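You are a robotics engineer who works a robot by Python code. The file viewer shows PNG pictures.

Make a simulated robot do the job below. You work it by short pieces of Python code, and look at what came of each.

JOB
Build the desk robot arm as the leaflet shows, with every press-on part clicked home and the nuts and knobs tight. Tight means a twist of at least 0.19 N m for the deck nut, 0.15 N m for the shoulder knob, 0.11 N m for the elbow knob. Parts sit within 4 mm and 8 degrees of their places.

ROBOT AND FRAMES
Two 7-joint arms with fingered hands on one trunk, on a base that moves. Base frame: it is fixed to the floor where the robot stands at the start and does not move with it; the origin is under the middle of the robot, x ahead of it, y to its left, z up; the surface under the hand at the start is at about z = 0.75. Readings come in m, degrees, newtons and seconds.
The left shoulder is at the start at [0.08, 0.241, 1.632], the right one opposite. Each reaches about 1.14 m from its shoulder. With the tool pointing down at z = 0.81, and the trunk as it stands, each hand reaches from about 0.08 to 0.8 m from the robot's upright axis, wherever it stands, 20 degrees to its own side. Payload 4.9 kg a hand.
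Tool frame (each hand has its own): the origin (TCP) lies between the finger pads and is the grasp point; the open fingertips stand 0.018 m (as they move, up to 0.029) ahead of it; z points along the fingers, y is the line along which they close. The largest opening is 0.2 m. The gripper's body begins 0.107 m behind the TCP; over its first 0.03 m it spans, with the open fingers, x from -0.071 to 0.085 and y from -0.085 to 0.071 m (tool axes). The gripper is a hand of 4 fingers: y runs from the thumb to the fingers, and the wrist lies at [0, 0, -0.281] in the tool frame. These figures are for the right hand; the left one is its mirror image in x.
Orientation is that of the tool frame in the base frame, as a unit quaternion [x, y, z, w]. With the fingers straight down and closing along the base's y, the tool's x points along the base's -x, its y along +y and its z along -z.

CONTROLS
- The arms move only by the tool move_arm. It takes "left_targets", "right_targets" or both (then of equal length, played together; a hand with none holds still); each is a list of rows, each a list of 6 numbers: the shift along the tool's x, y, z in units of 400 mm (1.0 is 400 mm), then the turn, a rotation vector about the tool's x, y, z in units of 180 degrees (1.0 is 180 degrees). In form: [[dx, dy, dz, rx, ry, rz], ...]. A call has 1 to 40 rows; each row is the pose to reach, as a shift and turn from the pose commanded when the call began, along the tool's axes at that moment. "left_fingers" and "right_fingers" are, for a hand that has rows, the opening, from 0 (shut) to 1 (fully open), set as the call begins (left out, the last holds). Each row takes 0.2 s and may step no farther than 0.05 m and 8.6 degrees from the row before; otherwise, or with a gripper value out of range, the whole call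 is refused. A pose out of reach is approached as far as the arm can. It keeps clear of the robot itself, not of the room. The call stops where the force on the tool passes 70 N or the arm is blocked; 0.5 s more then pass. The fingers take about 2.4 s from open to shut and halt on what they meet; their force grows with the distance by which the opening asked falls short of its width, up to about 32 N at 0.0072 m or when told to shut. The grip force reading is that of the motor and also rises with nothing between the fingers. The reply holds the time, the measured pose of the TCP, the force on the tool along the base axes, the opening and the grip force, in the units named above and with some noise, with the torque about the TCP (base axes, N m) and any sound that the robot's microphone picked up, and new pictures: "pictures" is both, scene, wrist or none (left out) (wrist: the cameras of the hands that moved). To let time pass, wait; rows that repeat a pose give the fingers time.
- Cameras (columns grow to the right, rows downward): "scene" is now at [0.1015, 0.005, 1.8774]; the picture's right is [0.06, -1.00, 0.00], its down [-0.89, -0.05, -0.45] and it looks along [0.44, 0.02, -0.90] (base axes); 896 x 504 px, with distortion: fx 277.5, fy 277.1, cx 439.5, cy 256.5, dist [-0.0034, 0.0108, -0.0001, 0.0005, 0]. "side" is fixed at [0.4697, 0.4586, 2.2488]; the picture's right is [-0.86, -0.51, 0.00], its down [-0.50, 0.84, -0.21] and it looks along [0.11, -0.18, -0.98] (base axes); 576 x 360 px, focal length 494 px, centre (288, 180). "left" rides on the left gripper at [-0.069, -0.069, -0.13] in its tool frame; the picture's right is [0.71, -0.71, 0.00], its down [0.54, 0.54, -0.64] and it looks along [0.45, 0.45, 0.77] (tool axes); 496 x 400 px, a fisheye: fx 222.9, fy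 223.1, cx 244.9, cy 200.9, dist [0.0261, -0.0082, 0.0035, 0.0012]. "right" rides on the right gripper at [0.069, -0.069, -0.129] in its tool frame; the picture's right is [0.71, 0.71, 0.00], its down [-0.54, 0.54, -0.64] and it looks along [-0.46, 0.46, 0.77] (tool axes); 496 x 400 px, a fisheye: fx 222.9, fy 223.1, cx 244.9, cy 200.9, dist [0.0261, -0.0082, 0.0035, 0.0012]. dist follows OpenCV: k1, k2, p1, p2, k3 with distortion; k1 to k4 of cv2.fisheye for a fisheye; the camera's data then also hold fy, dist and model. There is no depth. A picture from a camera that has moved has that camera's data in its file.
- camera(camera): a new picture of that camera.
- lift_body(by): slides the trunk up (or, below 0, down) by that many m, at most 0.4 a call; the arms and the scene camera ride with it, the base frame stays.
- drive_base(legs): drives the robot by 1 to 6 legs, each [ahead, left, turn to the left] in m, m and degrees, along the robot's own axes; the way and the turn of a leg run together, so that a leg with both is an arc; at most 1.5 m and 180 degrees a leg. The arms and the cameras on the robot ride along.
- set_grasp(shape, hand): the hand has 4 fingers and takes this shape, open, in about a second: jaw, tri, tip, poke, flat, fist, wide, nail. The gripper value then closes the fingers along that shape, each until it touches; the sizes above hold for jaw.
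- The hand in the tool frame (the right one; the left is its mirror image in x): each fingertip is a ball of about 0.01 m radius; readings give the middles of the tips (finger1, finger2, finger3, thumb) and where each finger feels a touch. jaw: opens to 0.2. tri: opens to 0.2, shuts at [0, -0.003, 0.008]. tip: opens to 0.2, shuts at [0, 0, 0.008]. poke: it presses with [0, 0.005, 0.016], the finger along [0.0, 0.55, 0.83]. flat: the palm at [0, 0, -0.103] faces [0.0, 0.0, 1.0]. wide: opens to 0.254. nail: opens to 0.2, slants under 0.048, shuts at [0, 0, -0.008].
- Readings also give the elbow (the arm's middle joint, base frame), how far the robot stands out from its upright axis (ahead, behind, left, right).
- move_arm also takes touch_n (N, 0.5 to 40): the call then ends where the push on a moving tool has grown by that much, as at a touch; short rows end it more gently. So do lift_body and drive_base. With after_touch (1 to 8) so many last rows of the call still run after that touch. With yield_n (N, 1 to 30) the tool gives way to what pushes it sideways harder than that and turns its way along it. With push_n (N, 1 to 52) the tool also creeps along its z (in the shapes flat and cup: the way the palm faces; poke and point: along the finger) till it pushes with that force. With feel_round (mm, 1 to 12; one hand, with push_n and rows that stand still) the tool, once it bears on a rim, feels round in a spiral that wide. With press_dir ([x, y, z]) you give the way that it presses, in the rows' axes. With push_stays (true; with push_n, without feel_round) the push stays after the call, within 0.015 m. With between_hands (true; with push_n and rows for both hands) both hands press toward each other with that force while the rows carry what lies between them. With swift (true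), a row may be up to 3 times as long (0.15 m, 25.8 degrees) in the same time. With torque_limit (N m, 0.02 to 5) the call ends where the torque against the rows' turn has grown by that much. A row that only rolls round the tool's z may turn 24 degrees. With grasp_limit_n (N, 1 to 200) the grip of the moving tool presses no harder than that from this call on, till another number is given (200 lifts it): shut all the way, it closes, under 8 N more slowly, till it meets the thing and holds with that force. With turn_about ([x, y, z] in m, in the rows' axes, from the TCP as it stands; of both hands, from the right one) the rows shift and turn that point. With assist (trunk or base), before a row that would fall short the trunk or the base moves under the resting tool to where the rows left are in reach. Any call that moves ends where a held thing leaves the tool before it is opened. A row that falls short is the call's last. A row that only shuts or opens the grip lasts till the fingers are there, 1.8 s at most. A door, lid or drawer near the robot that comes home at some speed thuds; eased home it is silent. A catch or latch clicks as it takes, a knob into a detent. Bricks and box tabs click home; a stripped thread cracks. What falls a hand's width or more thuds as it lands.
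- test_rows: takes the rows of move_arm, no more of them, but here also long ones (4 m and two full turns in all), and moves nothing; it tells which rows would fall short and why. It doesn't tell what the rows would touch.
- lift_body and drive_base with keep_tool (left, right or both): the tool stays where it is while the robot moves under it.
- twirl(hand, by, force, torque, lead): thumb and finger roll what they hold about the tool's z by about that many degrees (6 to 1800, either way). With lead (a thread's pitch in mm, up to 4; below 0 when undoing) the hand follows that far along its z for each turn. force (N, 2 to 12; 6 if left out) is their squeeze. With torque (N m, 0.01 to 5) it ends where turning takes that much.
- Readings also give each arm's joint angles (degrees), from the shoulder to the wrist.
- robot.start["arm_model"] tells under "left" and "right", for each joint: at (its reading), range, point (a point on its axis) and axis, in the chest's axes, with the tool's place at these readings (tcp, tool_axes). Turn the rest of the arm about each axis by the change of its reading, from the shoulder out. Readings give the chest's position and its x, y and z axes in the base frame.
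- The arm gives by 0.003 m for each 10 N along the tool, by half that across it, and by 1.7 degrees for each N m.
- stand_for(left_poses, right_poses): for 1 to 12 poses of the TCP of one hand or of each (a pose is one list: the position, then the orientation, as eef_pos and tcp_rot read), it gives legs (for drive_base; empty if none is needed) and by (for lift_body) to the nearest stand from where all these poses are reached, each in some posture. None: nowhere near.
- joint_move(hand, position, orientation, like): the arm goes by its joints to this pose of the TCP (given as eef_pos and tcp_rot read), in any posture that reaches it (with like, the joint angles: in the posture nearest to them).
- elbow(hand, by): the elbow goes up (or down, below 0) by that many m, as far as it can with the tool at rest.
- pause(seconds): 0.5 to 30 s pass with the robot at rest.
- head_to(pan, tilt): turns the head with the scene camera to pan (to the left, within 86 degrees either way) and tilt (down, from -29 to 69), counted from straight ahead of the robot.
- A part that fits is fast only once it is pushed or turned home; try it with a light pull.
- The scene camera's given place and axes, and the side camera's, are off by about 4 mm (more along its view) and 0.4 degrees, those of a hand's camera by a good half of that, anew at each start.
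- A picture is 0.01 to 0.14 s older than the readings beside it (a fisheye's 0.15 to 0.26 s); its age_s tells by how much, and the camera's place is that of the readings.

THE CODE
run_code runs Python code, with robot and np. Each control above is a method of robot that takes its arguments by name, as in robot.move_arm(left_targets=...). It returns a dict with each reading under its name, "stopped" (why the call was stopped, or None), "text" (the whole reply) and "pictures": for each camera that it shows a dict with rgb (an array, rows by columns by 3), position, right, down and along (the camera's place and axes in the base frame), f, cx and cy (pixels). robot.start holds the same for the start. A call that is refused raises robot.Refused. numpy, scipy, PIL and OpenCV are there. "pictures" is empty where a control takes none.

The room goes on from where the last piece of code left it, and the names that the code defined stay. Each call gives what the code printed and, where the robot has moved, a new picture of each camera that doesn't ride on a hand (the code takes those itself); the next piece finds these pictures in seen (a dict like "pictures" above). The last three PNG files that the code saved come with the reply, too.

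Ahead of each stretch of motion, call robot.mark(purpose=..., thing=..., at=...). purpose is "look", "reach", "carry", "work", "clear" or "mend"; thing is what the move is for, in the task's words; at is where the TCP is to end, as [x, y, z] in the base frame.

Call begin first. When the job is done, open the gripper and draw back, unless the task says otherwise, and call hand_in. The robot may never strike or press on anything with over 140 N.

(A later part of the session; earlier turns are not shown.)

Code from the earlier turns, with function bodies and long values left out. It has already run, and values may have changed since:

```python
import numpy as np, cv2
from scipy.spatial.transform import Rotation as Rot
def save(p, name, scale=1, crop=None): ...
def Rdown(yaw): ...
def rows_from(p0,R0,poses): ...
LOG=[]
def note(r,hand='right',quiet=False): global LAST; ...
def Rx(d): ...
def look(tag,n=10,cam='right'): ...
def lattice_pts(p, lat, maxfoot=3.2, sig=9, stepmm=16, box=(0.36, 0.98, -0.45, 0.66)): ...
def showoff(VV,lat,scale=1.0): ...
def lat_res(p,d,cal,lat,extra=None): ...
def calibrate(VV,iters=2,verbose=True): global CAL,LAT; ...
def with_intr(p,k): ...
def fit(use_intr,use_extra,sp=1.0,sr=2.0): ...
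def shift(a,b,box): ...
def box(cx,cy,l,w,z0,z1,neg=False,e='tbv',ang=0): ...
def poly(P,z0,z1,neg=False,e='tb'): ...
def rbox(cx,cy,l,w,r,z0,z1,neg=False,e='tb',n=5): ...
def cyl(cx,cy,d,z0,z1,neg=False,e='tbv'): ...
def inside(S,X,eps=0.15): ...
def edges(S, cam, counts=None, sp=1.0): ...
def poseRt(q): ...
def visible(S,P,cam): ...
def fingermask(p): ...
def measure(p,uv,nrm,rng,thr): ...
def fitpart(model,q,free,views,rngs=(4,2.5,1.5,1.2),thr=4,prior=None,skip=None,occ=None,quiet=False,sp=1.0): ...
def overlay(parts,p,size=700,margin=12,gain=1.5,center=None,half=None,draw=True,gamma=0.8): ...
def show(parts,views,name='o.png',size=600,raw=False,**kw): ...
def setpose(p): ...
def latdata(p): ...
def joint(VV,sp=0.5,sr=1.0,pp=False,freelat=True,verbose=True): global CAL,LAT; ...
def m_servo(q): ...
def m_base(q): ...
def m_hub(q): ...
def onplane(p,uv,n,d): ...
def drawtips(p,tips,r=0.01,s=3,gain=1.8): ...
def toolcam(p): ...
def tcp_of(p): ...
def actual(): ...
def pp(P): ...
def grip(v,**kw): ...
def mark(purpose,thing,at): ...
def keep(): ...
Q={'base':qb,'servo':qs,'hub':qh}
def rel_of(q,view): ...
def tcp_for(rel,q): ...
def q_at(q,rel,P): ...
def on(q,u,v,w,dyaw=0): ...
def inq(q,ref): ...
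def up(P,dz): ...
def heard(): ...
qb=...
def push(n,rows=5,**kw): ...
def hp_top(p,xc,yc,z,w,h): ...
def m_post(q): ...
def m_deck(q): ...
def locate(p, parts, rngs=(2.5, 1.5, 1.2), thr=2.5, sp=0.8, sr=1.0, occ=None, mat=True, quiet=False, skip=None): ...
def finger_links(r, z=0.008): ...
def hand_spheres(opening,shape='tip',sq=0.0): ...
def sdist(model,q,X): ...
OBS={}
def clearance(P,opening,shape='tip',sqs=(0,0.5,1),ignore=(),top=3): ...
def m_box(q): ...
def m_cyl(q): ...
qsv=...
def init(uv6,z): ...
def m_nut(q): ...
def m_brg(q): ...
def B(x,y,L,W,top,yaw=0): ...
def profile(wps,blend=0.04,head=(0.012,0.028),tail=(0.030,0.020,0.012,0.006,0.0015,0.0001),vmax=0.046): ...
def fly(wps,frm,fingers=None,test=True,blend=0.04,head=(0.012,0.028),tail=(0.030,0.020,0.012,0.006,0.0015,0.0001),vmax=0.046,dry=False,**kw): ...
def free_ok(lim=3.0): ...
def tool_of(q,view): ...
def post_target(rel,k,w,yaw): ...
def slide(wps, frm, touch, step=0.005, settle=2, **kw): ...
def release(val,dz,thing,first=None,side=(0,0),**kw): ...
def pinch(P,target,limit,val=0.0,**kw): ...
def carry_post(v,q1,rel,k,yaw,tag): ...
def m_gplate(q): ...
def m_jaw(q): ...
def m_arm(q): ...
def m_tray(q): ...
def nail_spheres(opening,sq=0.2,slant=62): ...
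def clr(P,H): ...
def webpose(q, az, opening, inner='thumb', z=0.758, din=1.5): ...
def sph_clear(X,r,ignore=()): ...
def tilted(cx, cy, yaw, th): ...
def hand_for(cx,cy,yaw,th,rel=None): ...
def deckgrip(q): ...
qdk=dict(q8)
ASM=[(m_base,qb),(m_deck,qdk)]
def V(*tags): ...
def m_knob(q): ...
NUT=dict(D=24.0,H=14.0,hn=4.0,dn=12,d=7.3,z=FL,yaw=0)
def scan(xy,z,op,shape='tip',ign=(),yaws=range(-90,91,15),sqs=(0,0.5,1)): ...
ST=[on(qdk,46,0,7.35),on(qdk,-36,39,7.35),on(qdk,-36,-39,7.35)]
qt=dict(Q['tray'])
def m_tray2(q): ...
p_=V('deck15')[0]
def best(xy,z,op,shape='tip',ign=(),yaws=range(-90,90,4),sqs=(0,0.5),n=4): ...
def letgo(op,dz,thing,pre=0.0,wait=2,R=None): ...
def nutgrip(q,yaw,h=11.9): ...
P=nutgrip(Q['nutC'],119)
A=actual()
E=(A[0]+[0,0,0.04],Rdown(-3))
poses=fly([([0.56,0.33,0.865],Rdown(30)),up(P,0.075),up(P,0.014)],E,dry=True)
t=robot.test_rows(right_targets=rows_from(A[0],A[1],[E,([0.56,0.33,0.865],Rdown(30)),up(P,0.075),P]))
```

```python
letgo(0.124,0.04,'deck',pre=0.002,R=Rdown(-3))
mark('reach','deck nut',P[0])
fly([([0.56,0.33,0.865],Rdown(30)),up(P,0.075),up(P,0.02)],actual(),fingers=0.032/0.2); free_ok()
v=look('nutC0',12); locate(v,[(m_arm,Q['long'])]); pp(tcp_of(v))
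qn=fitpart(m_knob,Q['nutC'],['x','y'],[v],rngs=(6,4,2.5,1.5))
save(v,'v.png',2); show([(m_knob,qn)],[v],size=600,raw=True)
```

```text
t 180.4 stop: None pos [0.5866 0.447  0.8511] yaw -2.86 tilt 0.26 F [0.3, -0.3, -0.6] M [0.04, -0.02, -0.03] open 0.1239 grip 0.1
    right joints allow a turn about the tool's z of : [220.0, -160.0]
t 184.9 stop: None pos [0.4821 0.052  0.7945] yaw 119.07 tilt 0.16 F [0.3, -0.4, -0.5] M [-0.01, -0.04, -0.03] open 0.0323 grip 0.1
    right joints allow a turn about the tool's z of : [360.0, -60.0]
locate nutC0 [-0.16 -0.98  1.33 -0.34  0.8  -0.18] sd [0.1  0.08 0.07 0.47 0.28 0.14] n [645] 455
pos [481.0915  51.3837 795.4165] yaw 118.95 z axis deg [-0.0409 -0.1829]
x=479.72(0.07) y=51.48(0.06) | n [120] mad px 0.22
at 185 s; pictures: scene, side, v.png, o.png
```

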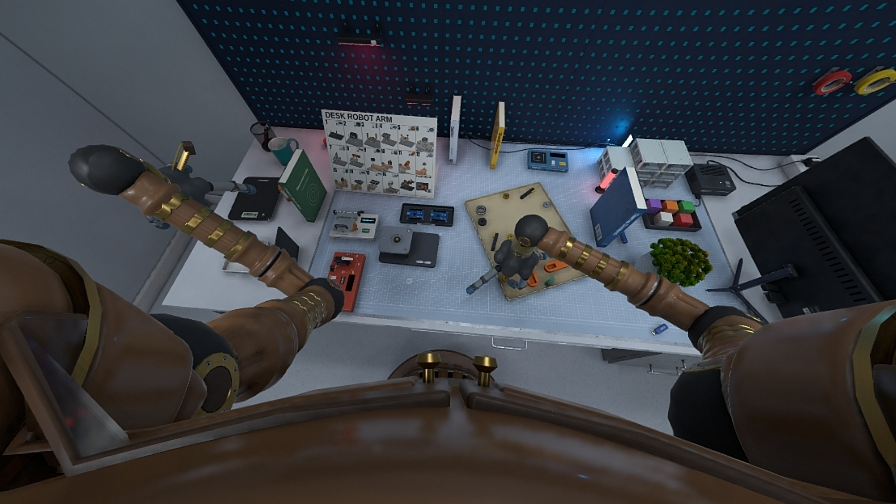

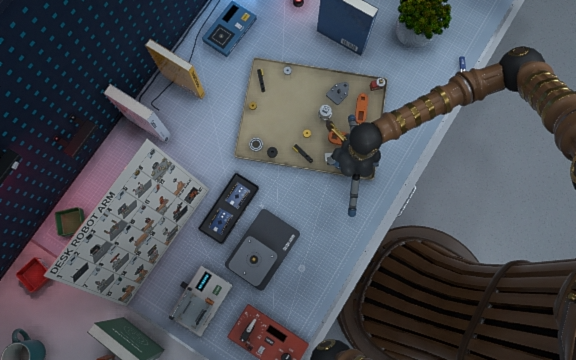

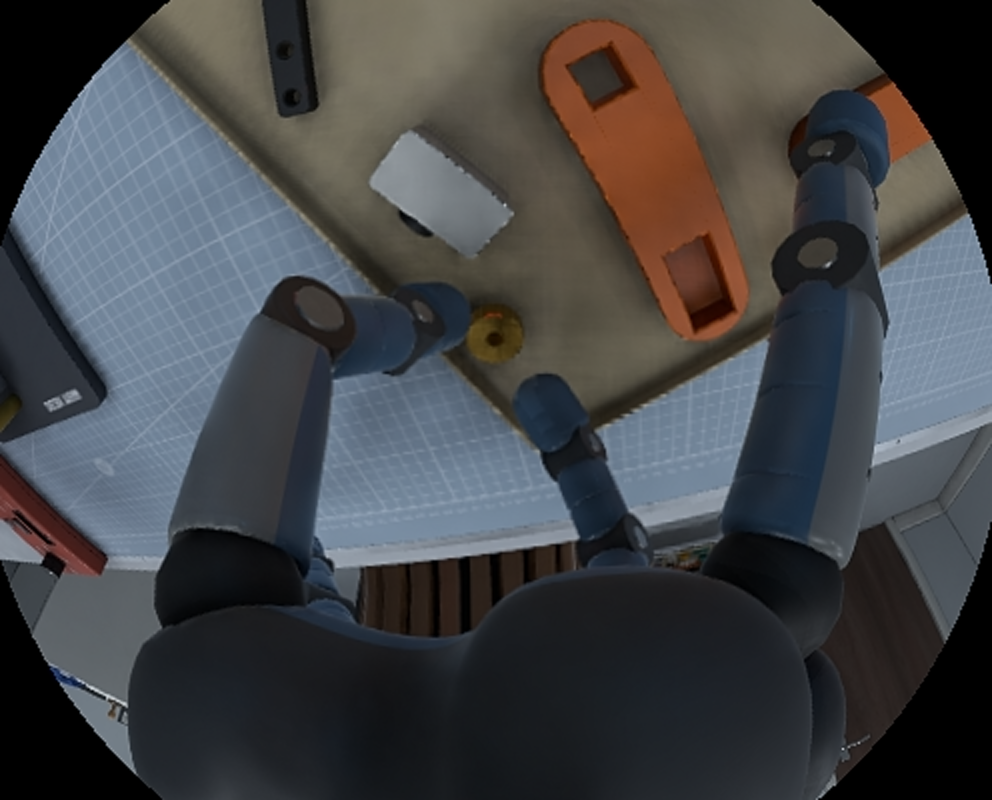

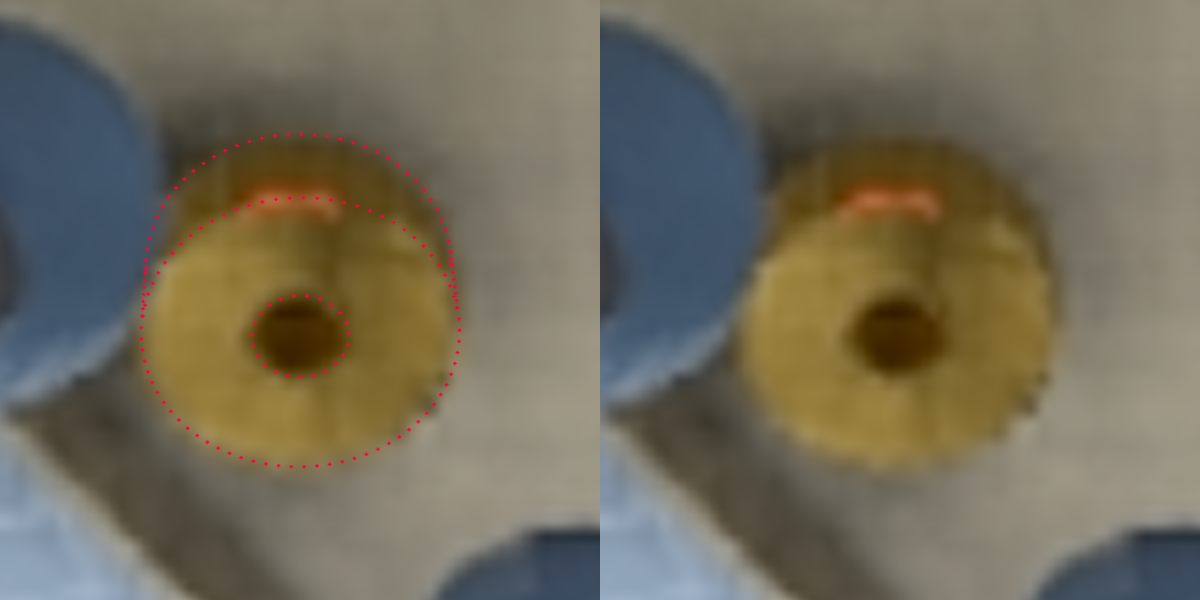

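```python
Q['nutC']=qn; OBS['nutC']=(m_knob,qn)
P=nutgrip(qn,119)
r=slide([up(P,0.016),P],tcp_of(v),2.5); free_ok()
v=look('nutC1',12); locate(v,[(m_arm,Q['long'])]); A=tcp_of(v); pp(A)
qn=fitpart(m_knob,qn,['x','y'],[v],rngs=(2.5,1.5)); rel=tool_of(qn,v)
show([(m_knob,qn)],[v],size=600,raw=True,margin=30)
```

```text
t 187.3 stop: None pos [0.4804 0.0523 0.7748] yaw 119.07 tilt 0.16 F [0.4, 0.5, 0.9] M [-0.01, -0.02, -0.01] open 0.0323 grip 0.0
    right joints allow a turn about the tool's z of : [360.0, -60.0]
locate nutC1 [ 1.03 -1.69 -0.5  -0.19  1.23  0.33] sd [0.09 0.07 0.07 0.48 0.29 0.15] n [639] 417
pos [479.9393  50.3711 773.7604] yaw 118.93 z axis deg [ 0.028  -0.1932]
x=479.57(0.07) y=51.80(0.05) | n [141] mad px 0.21
in hand mm [-1.4931 -0.3943 19.9553] axis [0.1827 0.0689] yaw rel -118.93
at 187 s; pictures: scene, side, o.png
```

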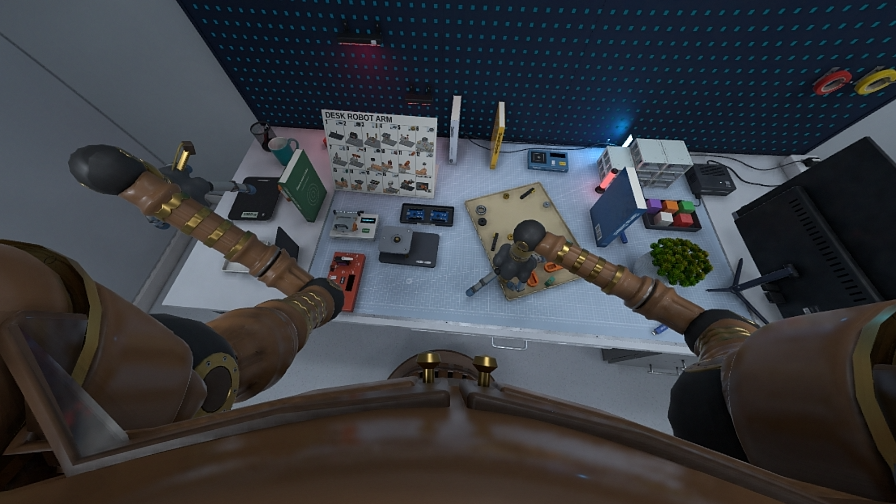

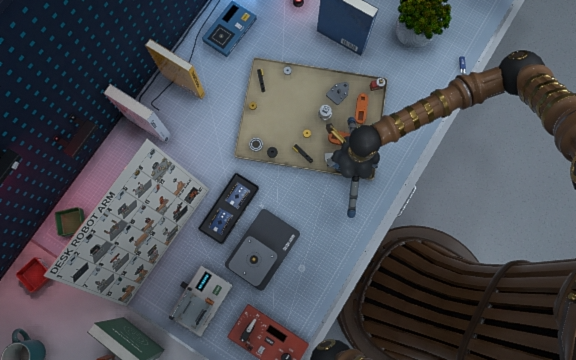

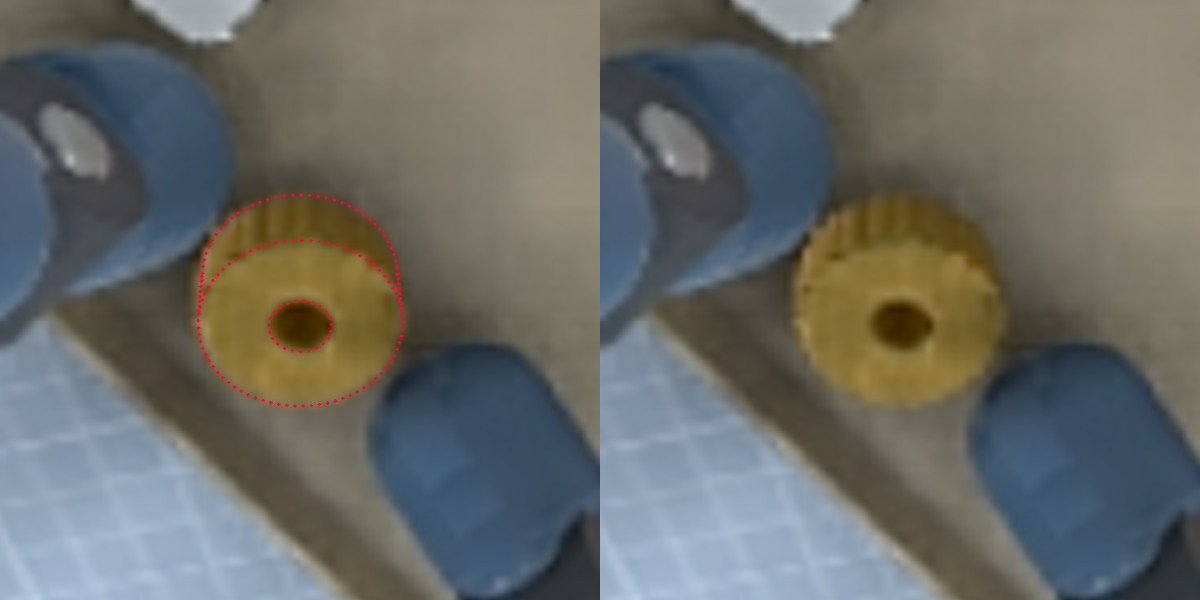

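```python
def nudge(A,P):
    if np.linalg.norm(P[0]-A[0])>0.0006 or np.degrees(Rot.from_matrix(A[1].T@P[1]).magnitude())>0.6:
        r=robot.move_arm(right_targets=rows_from(A[0],A[1],[P,P])); note(r,quiet=True); return P
    return A
def holds(w,tol=0.004):
    t=LAST.get('right_touch'); assert t and t[1] is not None and t[3] is not None and abs(LAST['right_opening']-w)<tol, 'no proper hold'
P=(nutgrip(qn,119)[0],A[1]); A=nudge(A,P)
r=grip(0.0,grasp_limit_n=14); holds(0.020)
def overstud(k,yaw,zb,rel=np.array([0,0,0.0199])):
    R=Rdown(yaw); return (np.array([ST[k]['x'],ST[k]['y'],zb])/1e3-R@rel,R)
H=overstud(1,135,826.5)
mark('carry','deck nut',overstud(1,135,821)[0])
fly([up(A,0.075),up(H,0.022),H],A,blend=0.035,head=(0.012,0.028)); holds(0.020)
v=look('nutC2',14); qh=q_at(qn,(np.array([0,0,0.0199]),rel[1]),tcp_of(v))
locate(v,ASM,occ=[(m_knob,qh)]); A=tcp_of(v); pp(A)
qh=fitpart(m_knob,q_at(qn,(np.array([0,0,0.0199]),rel[1]),A),['x','y','z','rx','ry'],[v],rngs=(3,2.5,1.5),prior=dict(z=0.6,rx=2,ry=2)); rel=tool_of(qh,v)
print(inq(qh,ST[1]))
save(v,'v.png',2); show([(m_knob,qh)]+ASM,[v],size=700,raw=True,center=(248,170),half=60)
```

```text
t 189.1 stop: None pos [0.4799 0.0545 0.7734] yaw 119.07 tilt 0.26 F [0.2, 0.2, -0.4] M [-0.01, 0.0, -0.01] open 0.0206 grip 13.7
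    left_mean force : [-0.02, 0.05, -0.14]
    right_mean force : [0.0, -0.26, 0.27]
    right_touch : [None, [0.0009, 0.0122, 0.0076], None, [-0.0005, -0.0118, 0.0069]]
    right joints allow a turn about the tool's z of : [360.0, -60.0]
   tips [[0.1335, 0.0004, -0.0021], [-0.0001, 0.0189, 0.0083], [-0.1334, 0.0001, -0.0034], [-0.0003, -0.019, 0.0078]]
t 192.9 stop: None pos [0.5459 0.4089 0.8483] yaw 134.82 tilt 0.36 F [0.4, -0.2, -0.2] M [0.0, -0.01, 0.0] open 0.0214 grip 14.3
    right_touch : [None, [0.0003, 0.0119, 0.0083], None, [-0.0001, -0.0118, 0.0071]]
    right joints allow a turn about the tool's z of : [350.0, -30.0]
locate nutC2 [-0.48 -1.91  0.41 -1.04  1.42  1.2 ] sd [0.09 0.11 0.08 0.41 0.36 0.29] n [567, 791] 286
pos [544.6774 408.2485 846.8536] yaw 134.85 z axis deg [0.1522 0.1777]
x=544.95(0.29) y=407.76(0.17) z=827.13(0.32) rx=0.30(0.73) ry=0.21(0.55) | n [87] mad px 0.18
in hand mm [ 0.5442  0.2254 19.7268] axis [ 0.3418 -0.1713] yaw rel -118.93
[ -0.3967   0.6861  13.2455 -71.0092]
at 193 s; pictures: scene, side, v.png, o.png
```

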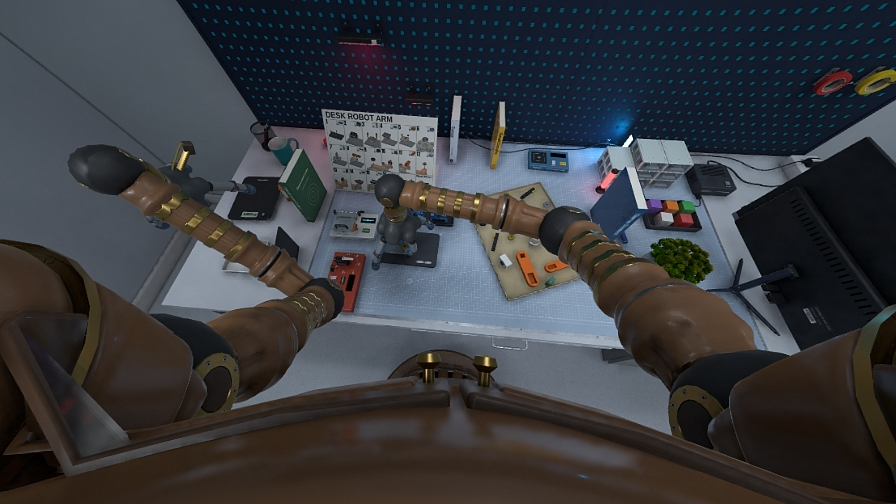

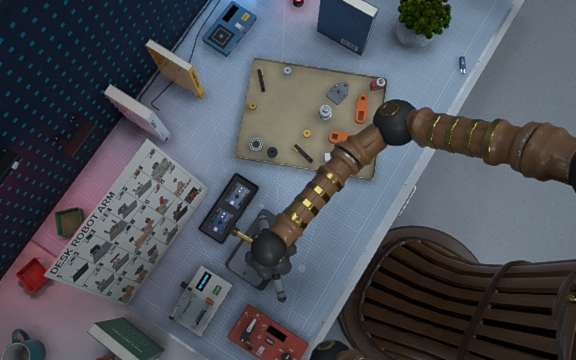

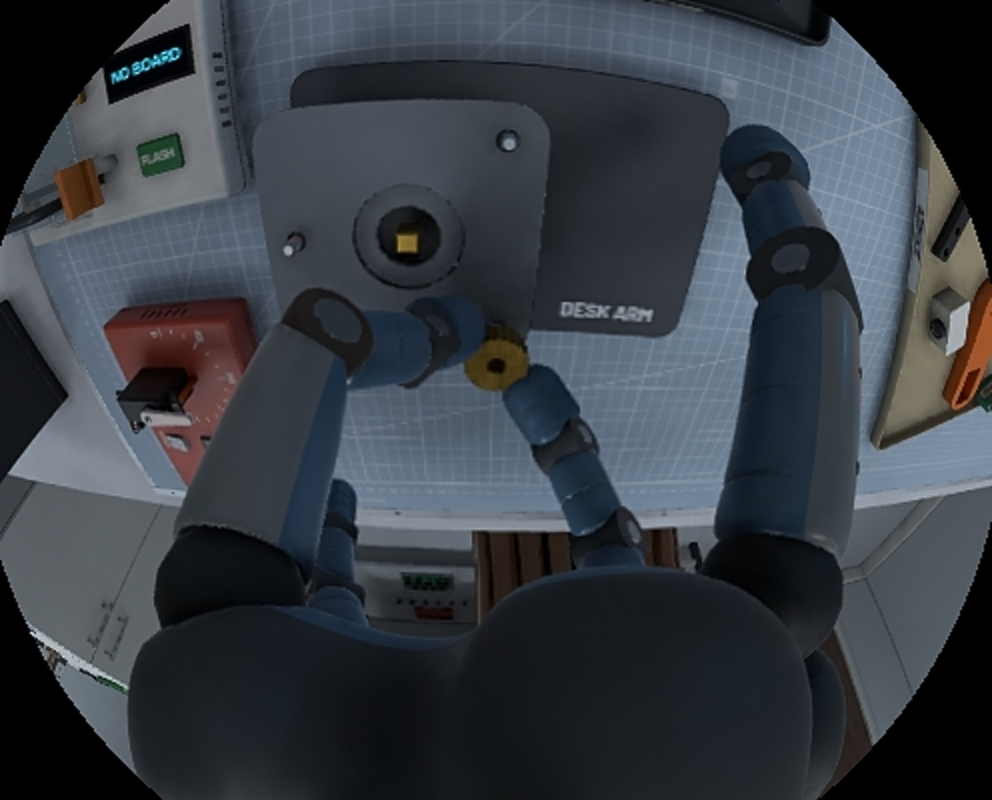

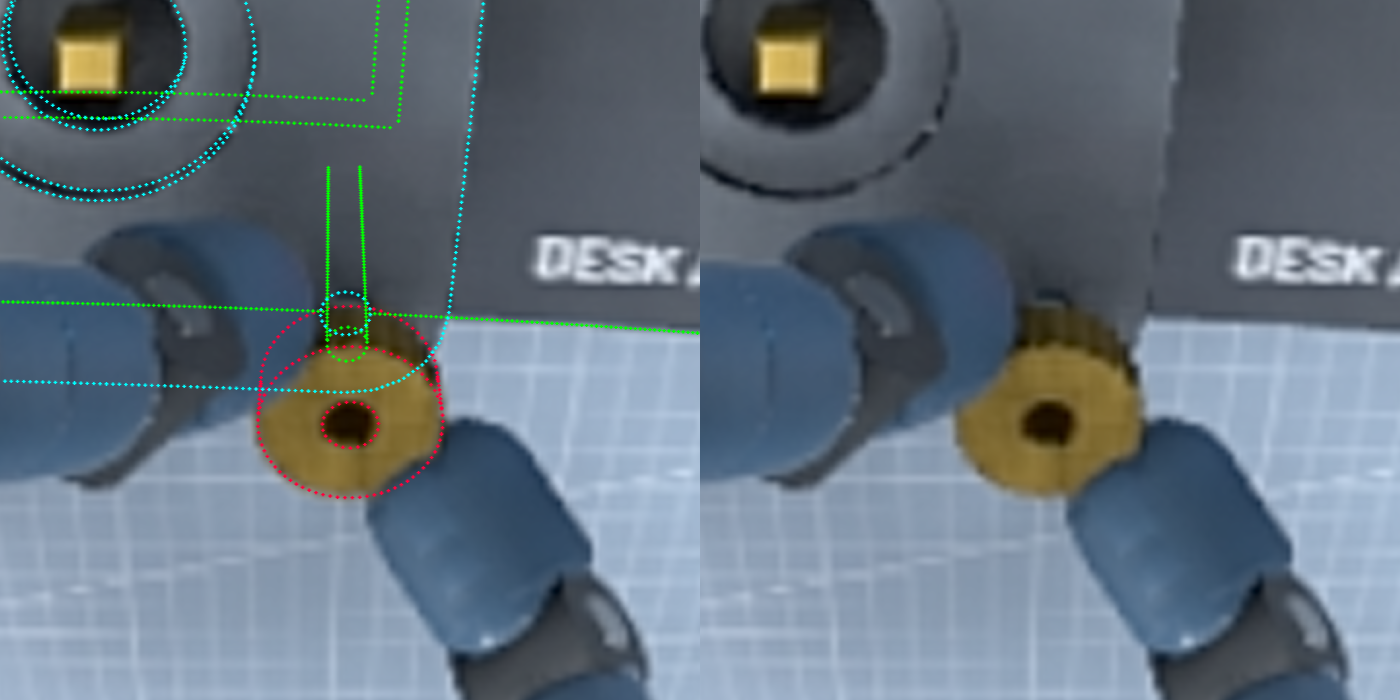

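```python
ST=[dict(on(qb,u_,v_,46.4+7.35)) for u_,v_ in((46,0),(-36,39),(-36,-39))]
H=overstud(1,135,824.5,rel[0]); E=overstud(1,135,813.5,rel[0])
r=slide([H,E],A,3.0,step=0.004)
v=look('nutC3',14); qh=q_at(qh,rel,tcp_of(v))
locate(v,ASM,occ=[(m_knob,qh)]); A=tcp_of(v); pp(A)
qh=fitpart(m_knob,q_at(qh,rel,A),['x','y','z','rx','ry'],[v],rngs=(2.5,1.5),prior=dict(z=0.6,rx=2,ry=2)); rel=tool_of(qh,v)
print(inq(qh,ST[1])); heard()
show([(m_knob,qh)]+ASM,[v],size=700,raw=True,center=(248,170),half=50)
```

```text
t 194.5 stop: stopped in row 5 (right hand): the force on the tool changed by as much as was asked; the commanded pose now lies on the row's line, as far along as the tool got pos [0.5466 0.4106 0.8407] yaw 135.33 tilt 0.11 F [-0.3, -0.1, -0.2] M [0.04, 0.01, -0.04] open 0.0217 grip 14.3
    right_touch : [None, [0.0009, 0.0123, 0.0085], None, [0.0005, -0.0122, 0.0075]]
    right joints allow a turn about the tool's z of : [350.0, -30.0]
    stopped in row 5 (right hand) : the force on the tool changed by as much as was asked; the commanded pose now lies on the row's line, as far along as the tool got
locate nutC3 [ 0.37 -1.2   0.07  2.64  1.36 -0.29] sd [0.09 0.1  0.08 0.4  0.34 0.27] n [558, 756] 293
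pos [545.6134 408.0098 839.982 ] yaw 135.35 z axis deg [0.0529 0.0963]
x=545.93(0.40) y=407.35(0.16) z=820.66(0.44) rx=0.76(0.71) ry=0.73(0.61) | n [89] mad px 0.20
in hand mm [ 0.697   0.2795 19.3186] axis [ 1.0268 -0.0809] yaw rel -118.93
[ -0.6549  -0.4117   6.7822 -70.5012]
["stopped in row 5 (right hand): the force on the tool changed by as much as was asked; the commanded pose now lies on the row's line, as far along as the tool got"]
at 194 s; pictures: scene, side, o.png
```

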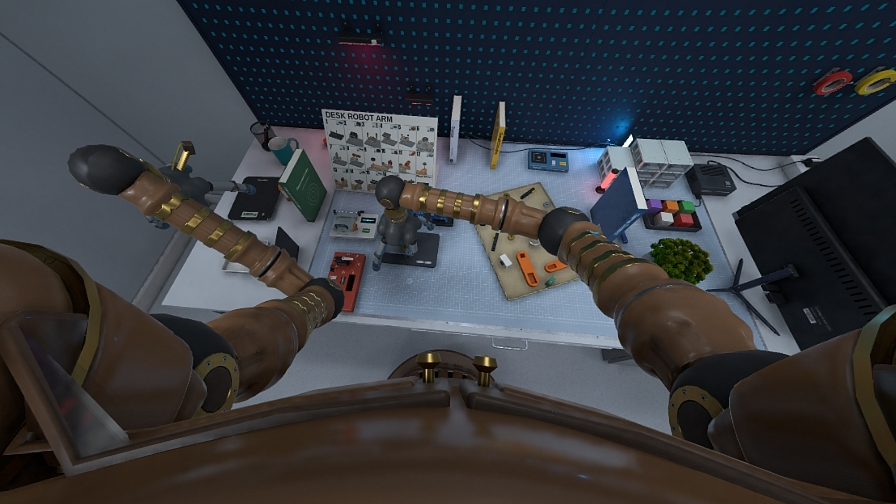

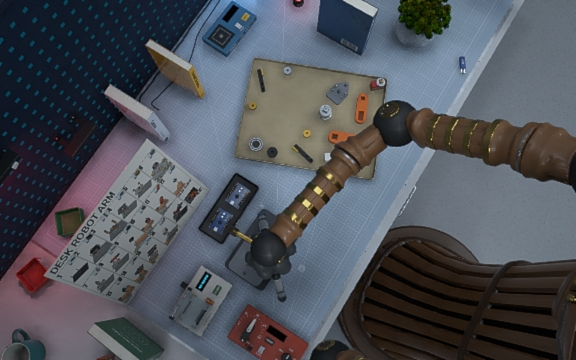

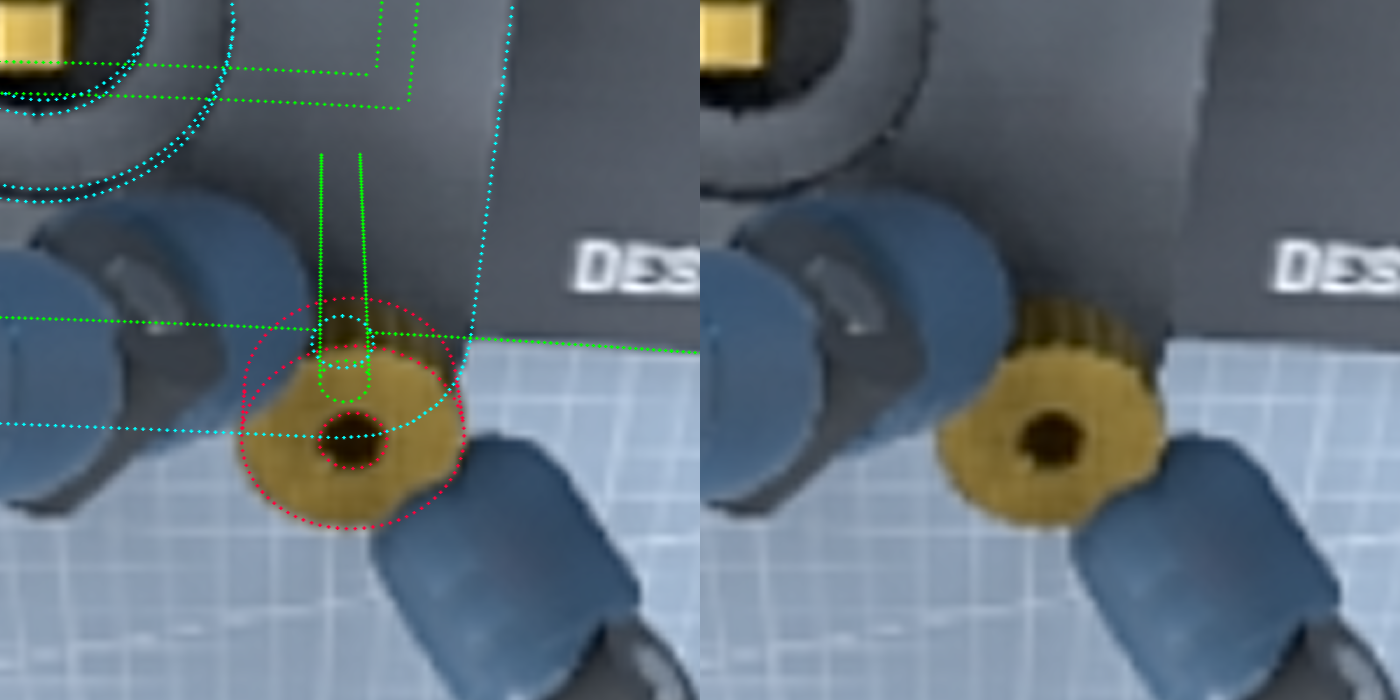

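```python
def roll(deg,push=None,tl=None,about=None,per=24,ease=True,**kw):
    a=[];s_=0; sg=np.sign(deg); deg=abs(deg)
    steps=[per*0.5] if ease else []
    while sum(steps)+per+(per*0.5 if ease else 0)<deg: steps.append(per)
    rest=deg-sum(steps)
    steps+= [rest*0.66,rest*0.34] if ease else [rest]
    rows=[[0,0,0,0,0,float(sg*c/180)] for c in np.cumsum(steps)]
    if push: kw['push_n']=push
    if tl: kw['torque_limit']=tl
    if about is not None: kw['turn_about']=[float(x) for x in about]
    r=robot.move_arm(right_targets=rows,**kw); note(r); return r
mark('work','deck nut',A[0]-[0,0,0.003])
try:
    r=roll(336,push=2.5,tl=0.12,about=[rel[0][0]*0.85,rel[0][1]*0.85,0])
except robot.Refused as e: print('refused',e)
else:
    v=look('nutC4',14); qh=q_at(qh,rel,tcp_of(v))
    locate(v,ASM,occ=[(m_knob,qh)]); A=tcp_of(v); pp(A)
    qh=fitpart(m_knob,q_at(qh,rel,A),['x','y','z','rx','ry'],[v],rngs=(2.5,1.5),prior=dict(z=0.6,rx=2,ry=2)); rel=tool_of(qh,v)
    print(inq(qh,ST[1])); heard()
    show([(m_knob,qh)]+ASM,[v],size=700,raw=True,center=(248,170),half=50)
```

```text
t 199.8 stop: None pos [0.5449 0.4088 0.8353] yaw 158.80 tilt 0.23 F [-1.7, -2.1, 1.9] M [-0.06, 0.05, 0.05] open 0.0224 grip 14.0
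    right_touch : [None, [-0.0001, 0.0122, 0.0078], None, [-0.0003, -0.0117, 0.0073]]
    right joints allow a turn about the tool's z of : [20.0, -360.0]
locate nutC4 [-0.45 -0.56 -0.07  0.06  1.24 -0.99] sd [0.13 0.14 0.14 0.7  0.77 0.83] n [402, 684] 157
pos [543.8417 408.9486 834.4513] yaw 158.89 z axis deg [-0.0648 -0.1681]
x=543.50(0.31) y=408.60(0.23) z=815.44(0.37) rx=0.28(0.80) ry=0.93(0.51) | n [90] mad px 0.15
in hand mm [-0.1941  0.3883 19.0116] axis [0.9639 0.1047] yaw rel -118.94
[  0.4596   2.0833   1.5606 -46.9688]
[]
at 200 s; pictures: scene, side, o.png
```

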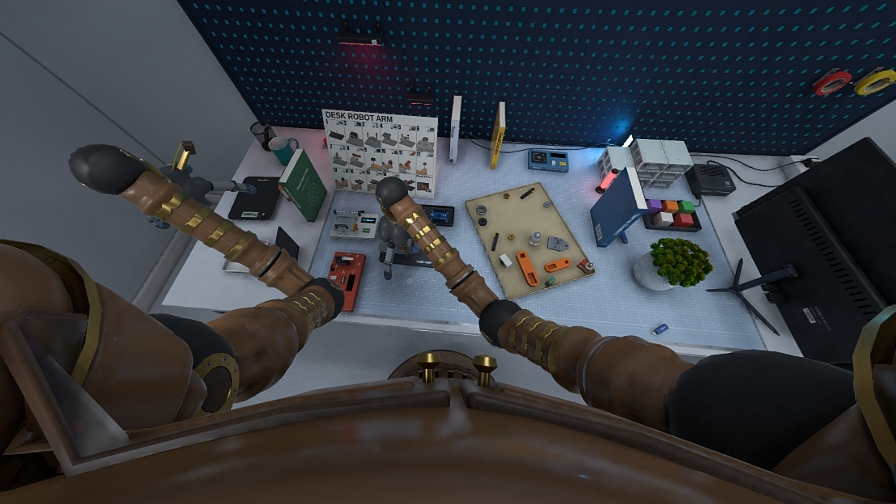

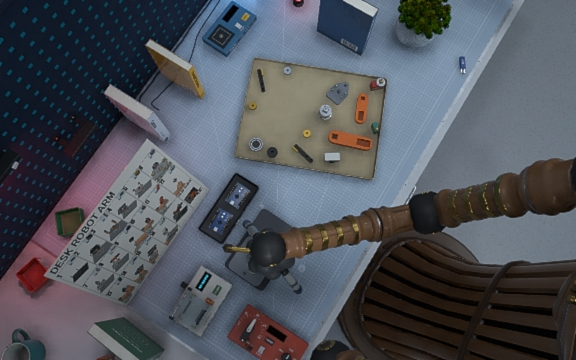

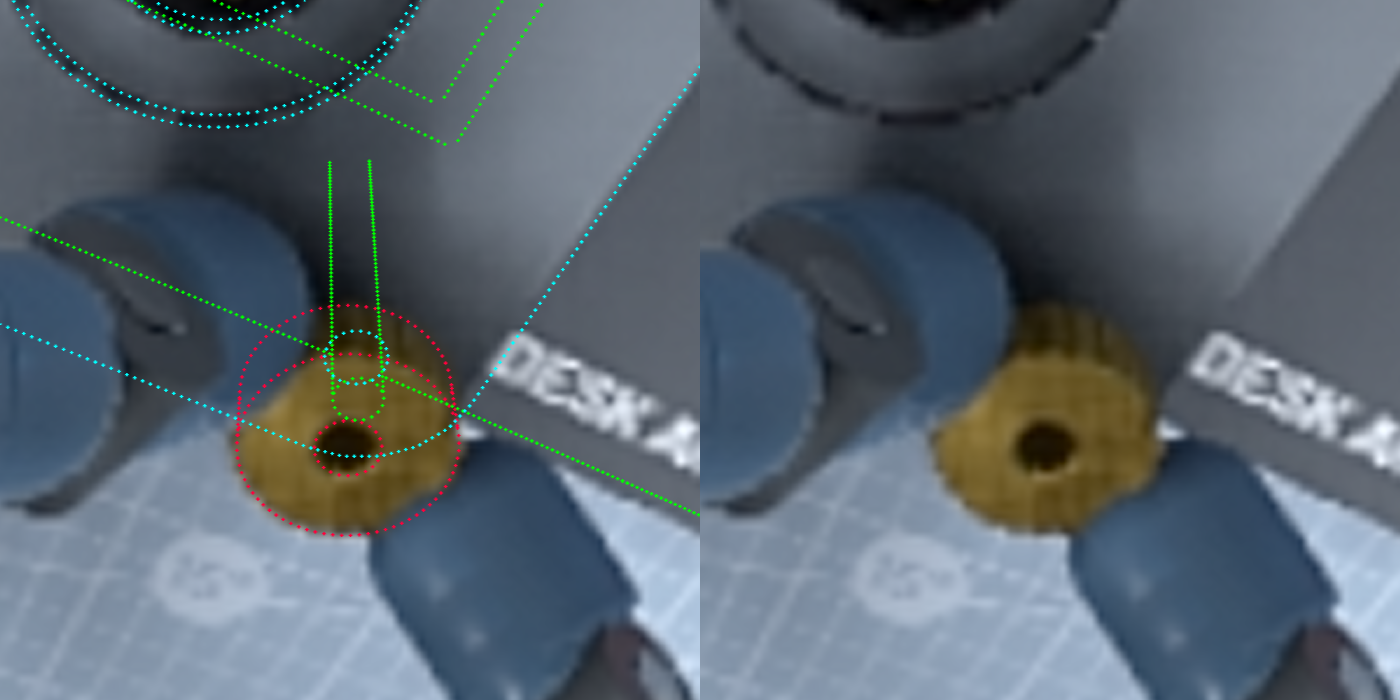

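```python
v.pop('extra',None); v.pop('ld',None); locate(v,[]); pp(tcp_of(v))
qb2=fitpart(m_base,qb,['x','y','yaw'],[v],rngs=(6,4,2.5,1.5),occ=[(m_deck,qdk),(m_knob,qh)]); print(inq(qb2,qb))
qd2=fitpart(m_deck,qdk,['x','y','yaw'],[v],rngs=(6,4,2.5,1.5),occ=[(m_knob,qh)]); print(inq(qd2,qb2))
qh=fitpart(m_knob,q_at(qh,rel,tcp_of(v)),['x','y','z','rx','ry'],[v],rngs=(2.5,1.5),prior=dict(z=0.6,rx=2,ry=2)); print(inq(qh,qb2))
show([(m_knob,qh),(m_base,qb2),(m_deck,qd2)],[v],size=1000,center=(248,140),half=170)
print(LAST['right_joint angles'],LAST['right_elbow'],LOG[-2]['right_joint angles'],LOG[-2]['right_elbow'])
```

```text
locate nutC4 [-0.3  -0.44 -0.05 -0.3   0.12  1.11] sd [0.46 0.34 0.3  0.87 0.93 0.84] n [] 157
pos [543.8768 409.1997 834.5109] yaw 158.76 z axis deg [-0.0718 -0.2033]
x=586.50(0.03) y=441.67(0.04) yaw=85.16(0.03) | n [414] mad px 0.08
[-0.2088 -0.0822  0.     -1.7577]
x=586.57(0.02) y=442.14(0.02) yaw=85.06(0.04) | n [711] mad px 0.19
[ 0.4736 -0.0226 46.4    -0.1053]
x=543.68(0.28) y=408.96(0.23) z=815.68(0.33) rx=0.28(0.83) ry=0.78(0.52) | n [93] mad px 0.16
[-36.2003  39.9123  55.5462 -45.3449]
[-30.5, 22.2, -13.7, 86.6, 5.2, -108.1, 156.1] [0.253, 0.1234, 1.028] [7.4, 51.3, -87.8, 87.4, 51.0, -89.8, -146.1] [0.4331, 0.0082, 1.1488]
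at 200 s; pictures: o.png
```

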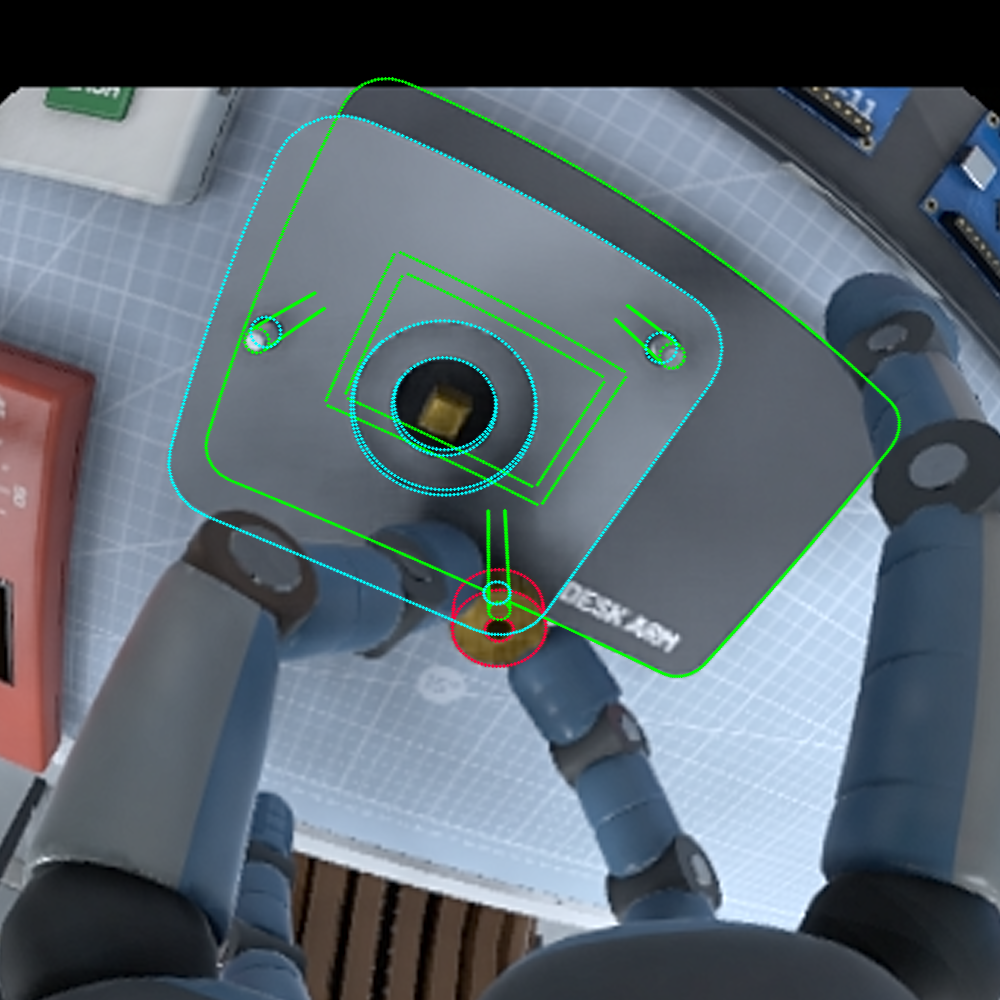

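```python
def setbase(qn_,dk=None):
    global qb,qdk,qsv,ST,ASM
    old=qb; qb=dict(qn_); Q['base']=qb; OBS['base']=(m_base,qb)
    def mv(q):
        e=inq(q,old); q=dict(q); n=on(qb,e[0],e[1],e[2],e[3]); q.update(n); return q
    for k in MOUNTED: Q[k]=mv(Q[k]); OBS[k]=(OBS[k][0],Q[k])
    qdk=Q['deck']; qsv=Q['servo']
    ST=[dict(on(qb,u_,v_,46.4+7.35)) for u_,v_ in((46,0),(-36,39),(-36,-39))]
    ASM=[(m_base,qb),(m_deck,qdk)]
MOUNTED=['servo','p1','p2','p3','deck']; Q['servo']=qsv
setbase(qb2)
t0=LAST['t']
r=robot.twirl(hand='right',by=400,force=8,torque=0.26,lead=2.0); note(r); print(r['text'][-900:])
```

```text
t 240.8 stop: None pos [0.546  0.409  0.8345] yaw -61.85 tilt 0.23 F [0.1, 0.0, -0.8] M [-0.01, -0.03, 0.01] open 0.0493 grip 0.0
    left_mean force : [-0.05, 0.1, 0.08]
    right_mean force : [0.15, 0.01, -0.03]
    fingers rolled : 400.0
    strokes : 4
0.0086]]
left_joint angles: [9.5, 24.0, 43.8, 121.8, -7.6, -112.2, 65.6]
left_elbow: [0.2806, 0.5573, 1.0328]
right_eef_pos: [0.546, 0.409, 0.8345]
right_tcp_rot: [0.514, 0.858, 0.002, 0.0]
right_force: [0.1, 0.0, -0.8]
right_mean force: [0.15, 0.01, -0.03]
right_moment: [-0.01, -0.03, 0.01]
right_opening: 0.0493
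right_grip_force: 0.0
right_shape: tip
right_fingertips: [[0.1446, -0.0001, -0.0127], [0.0001, 0.035, 0.0084], [-0.1459, -0.0001, -0.0125], [0.0001, -0.0356, 0.0082]]
right_joint angles: [-21.1, 23.4, -26.5, 86.5, 10.8, -107.2, 20.8]
right_elbow: [0.2695, 0.1046, 1.0335]
trunk travel left (down, up): [-0.446, 0.394]
robot x, y, heading: [0.0018, 0.2513, 0.2]
stands out: [0.631, 0.3, 0.773, 0.339]
chest position: [0.0053, 0.255, 1.4282]
chest axes: [[1.0, 0.0009, -0.0035], [-0.0009, 1.0, -0.0021], [0.0035, 0.0021, 1.0]]
head pan, tilt: [3.2, 63.3]
fingers rolled: 400.0
strokes: 4
at 241 s; pictures: scene, side
```

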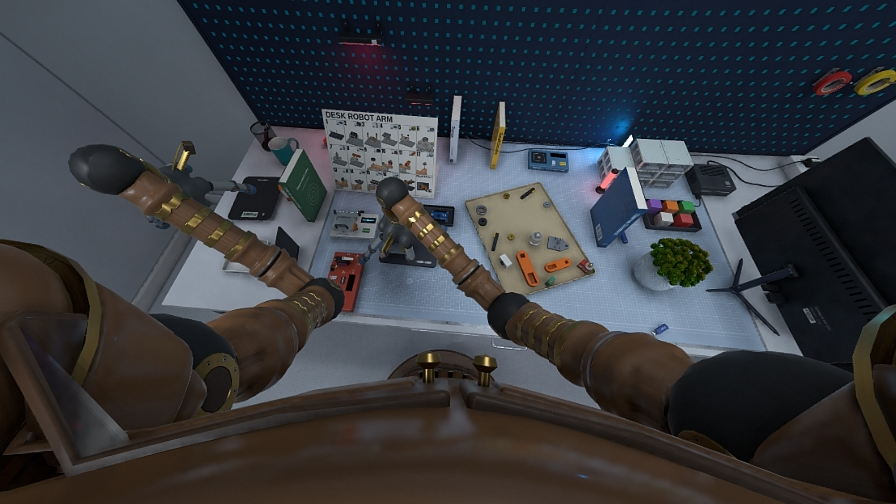

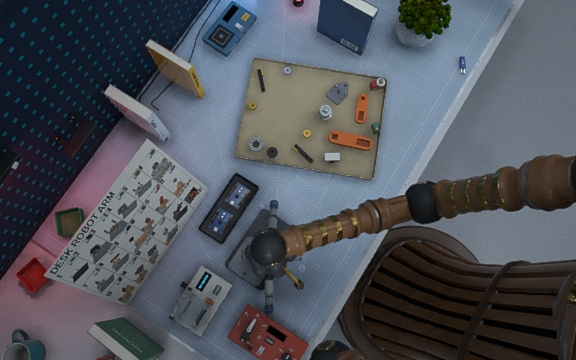

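```python
print(r['text'][:400]); print([k for k in r if 'left' not in k])
def relook(tag,occ=(),show_=False,n=14):
    v=look(tag,n); locate(v,[],quiet=True)
    q_=fitpart(m_base,qb,['x','y','yaw'],[v],rngs=(6,4,2.5,1.5),occ=[(m_deck,qdk)]+list(occ),quiet=True); e=inq(q_,qb)
    print('base moved',e[[0,1,3]].round(2),'mat n',len(v['ld']))
    if np.hypot(*e[:2])>0.8 or abs(e[3])>0.35: setbase(q_); print('base updated',round(qb['x'],2),round(qb['y'],2),round(qb['yaw'],2))
    locate(v,ASM,occ=list(occ)); pp(tcp_of(v)); return v
qn=dict(NUT); qn.update(on(ST[1],0,0,0.8))
v=relook('nutC5',[(m_knob,qn)]); qn.update(on(ST[1],0,0,0.8))
qh=fitpart(m_knob,qn,['x','y','z'],[v],rngs=(4,2.5,1.5),prior=dict(x=0.5,y=0.5)); print(inq(qh,ST[1])); tool_of(qh,v)
save(v,'v.png',2); show([(m_knob,qh)]+ASM,[v],size=700,raw=True,center=(248,170),half=50)
```

```text
t: 240.8
left_eef_pos: [0.5213, 0.9173, 1.057]
left_tcp_rot: [-0.29, 0.926, 0.072, 0.23]
left_force: [-0.2, 0.3, -0.2]
left_mean force: [-0.05, 0.1, 0.08]
left_moment: [0.01, -0.02, -0.04]
left_opening: 0.2
left_grip_force: 0.1
left_shape: jaw
left_fingertips: [[-0.11, 0.0, 0.0085], [0.0004, 0.1102, 0.0081], [0.1095, -0.0001, 0.0078], [0.0006, -0.1096, 0.0086]]
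left_joint angles: [9.5, 24.0, 43.8,
['stopped', 'text', 't', 'right_eef_pos', 'right_tcp_rot', 'right_force', 'right_mean force', 'right_moment', 'right_opening', 'right_grip_force', 'right_shape', 'right_fingertips', 'right_joint angles', 'right_elbow', 'robot x, y, heading', 'stands out', 'chest position', 'chest axes', 'head pan, tilt', 'fingers rolled', 'strokes', 'pictures']
base moved [0.05 1.53 1.85] mat n 527
base updated 584.98 441.85 87.01
locate nutC5 [ 1.22  0.12 -0.35 -1.35 -1.79 -1.3 ] sd [0.12 0.11 0.1  0.42 0.39 0.27] n [521, 676] 527
pos [546.4523 408.9648 833.028 ] yaw -61.78 z axis deg [-0.1193  0.0557]
x=544.49(0.25) y=408.12(0.09) z=816.46(0.37) | n [151] mad px 0.25
[ 0.2036 -0.3236  2.579   0.    ]
in hand mm [ 0.1524 -2.1079 16.5718] axis [ 0.1055 -0.0787] yaw rel 148.79
at 241 s; pictures: v.png, o.png
```

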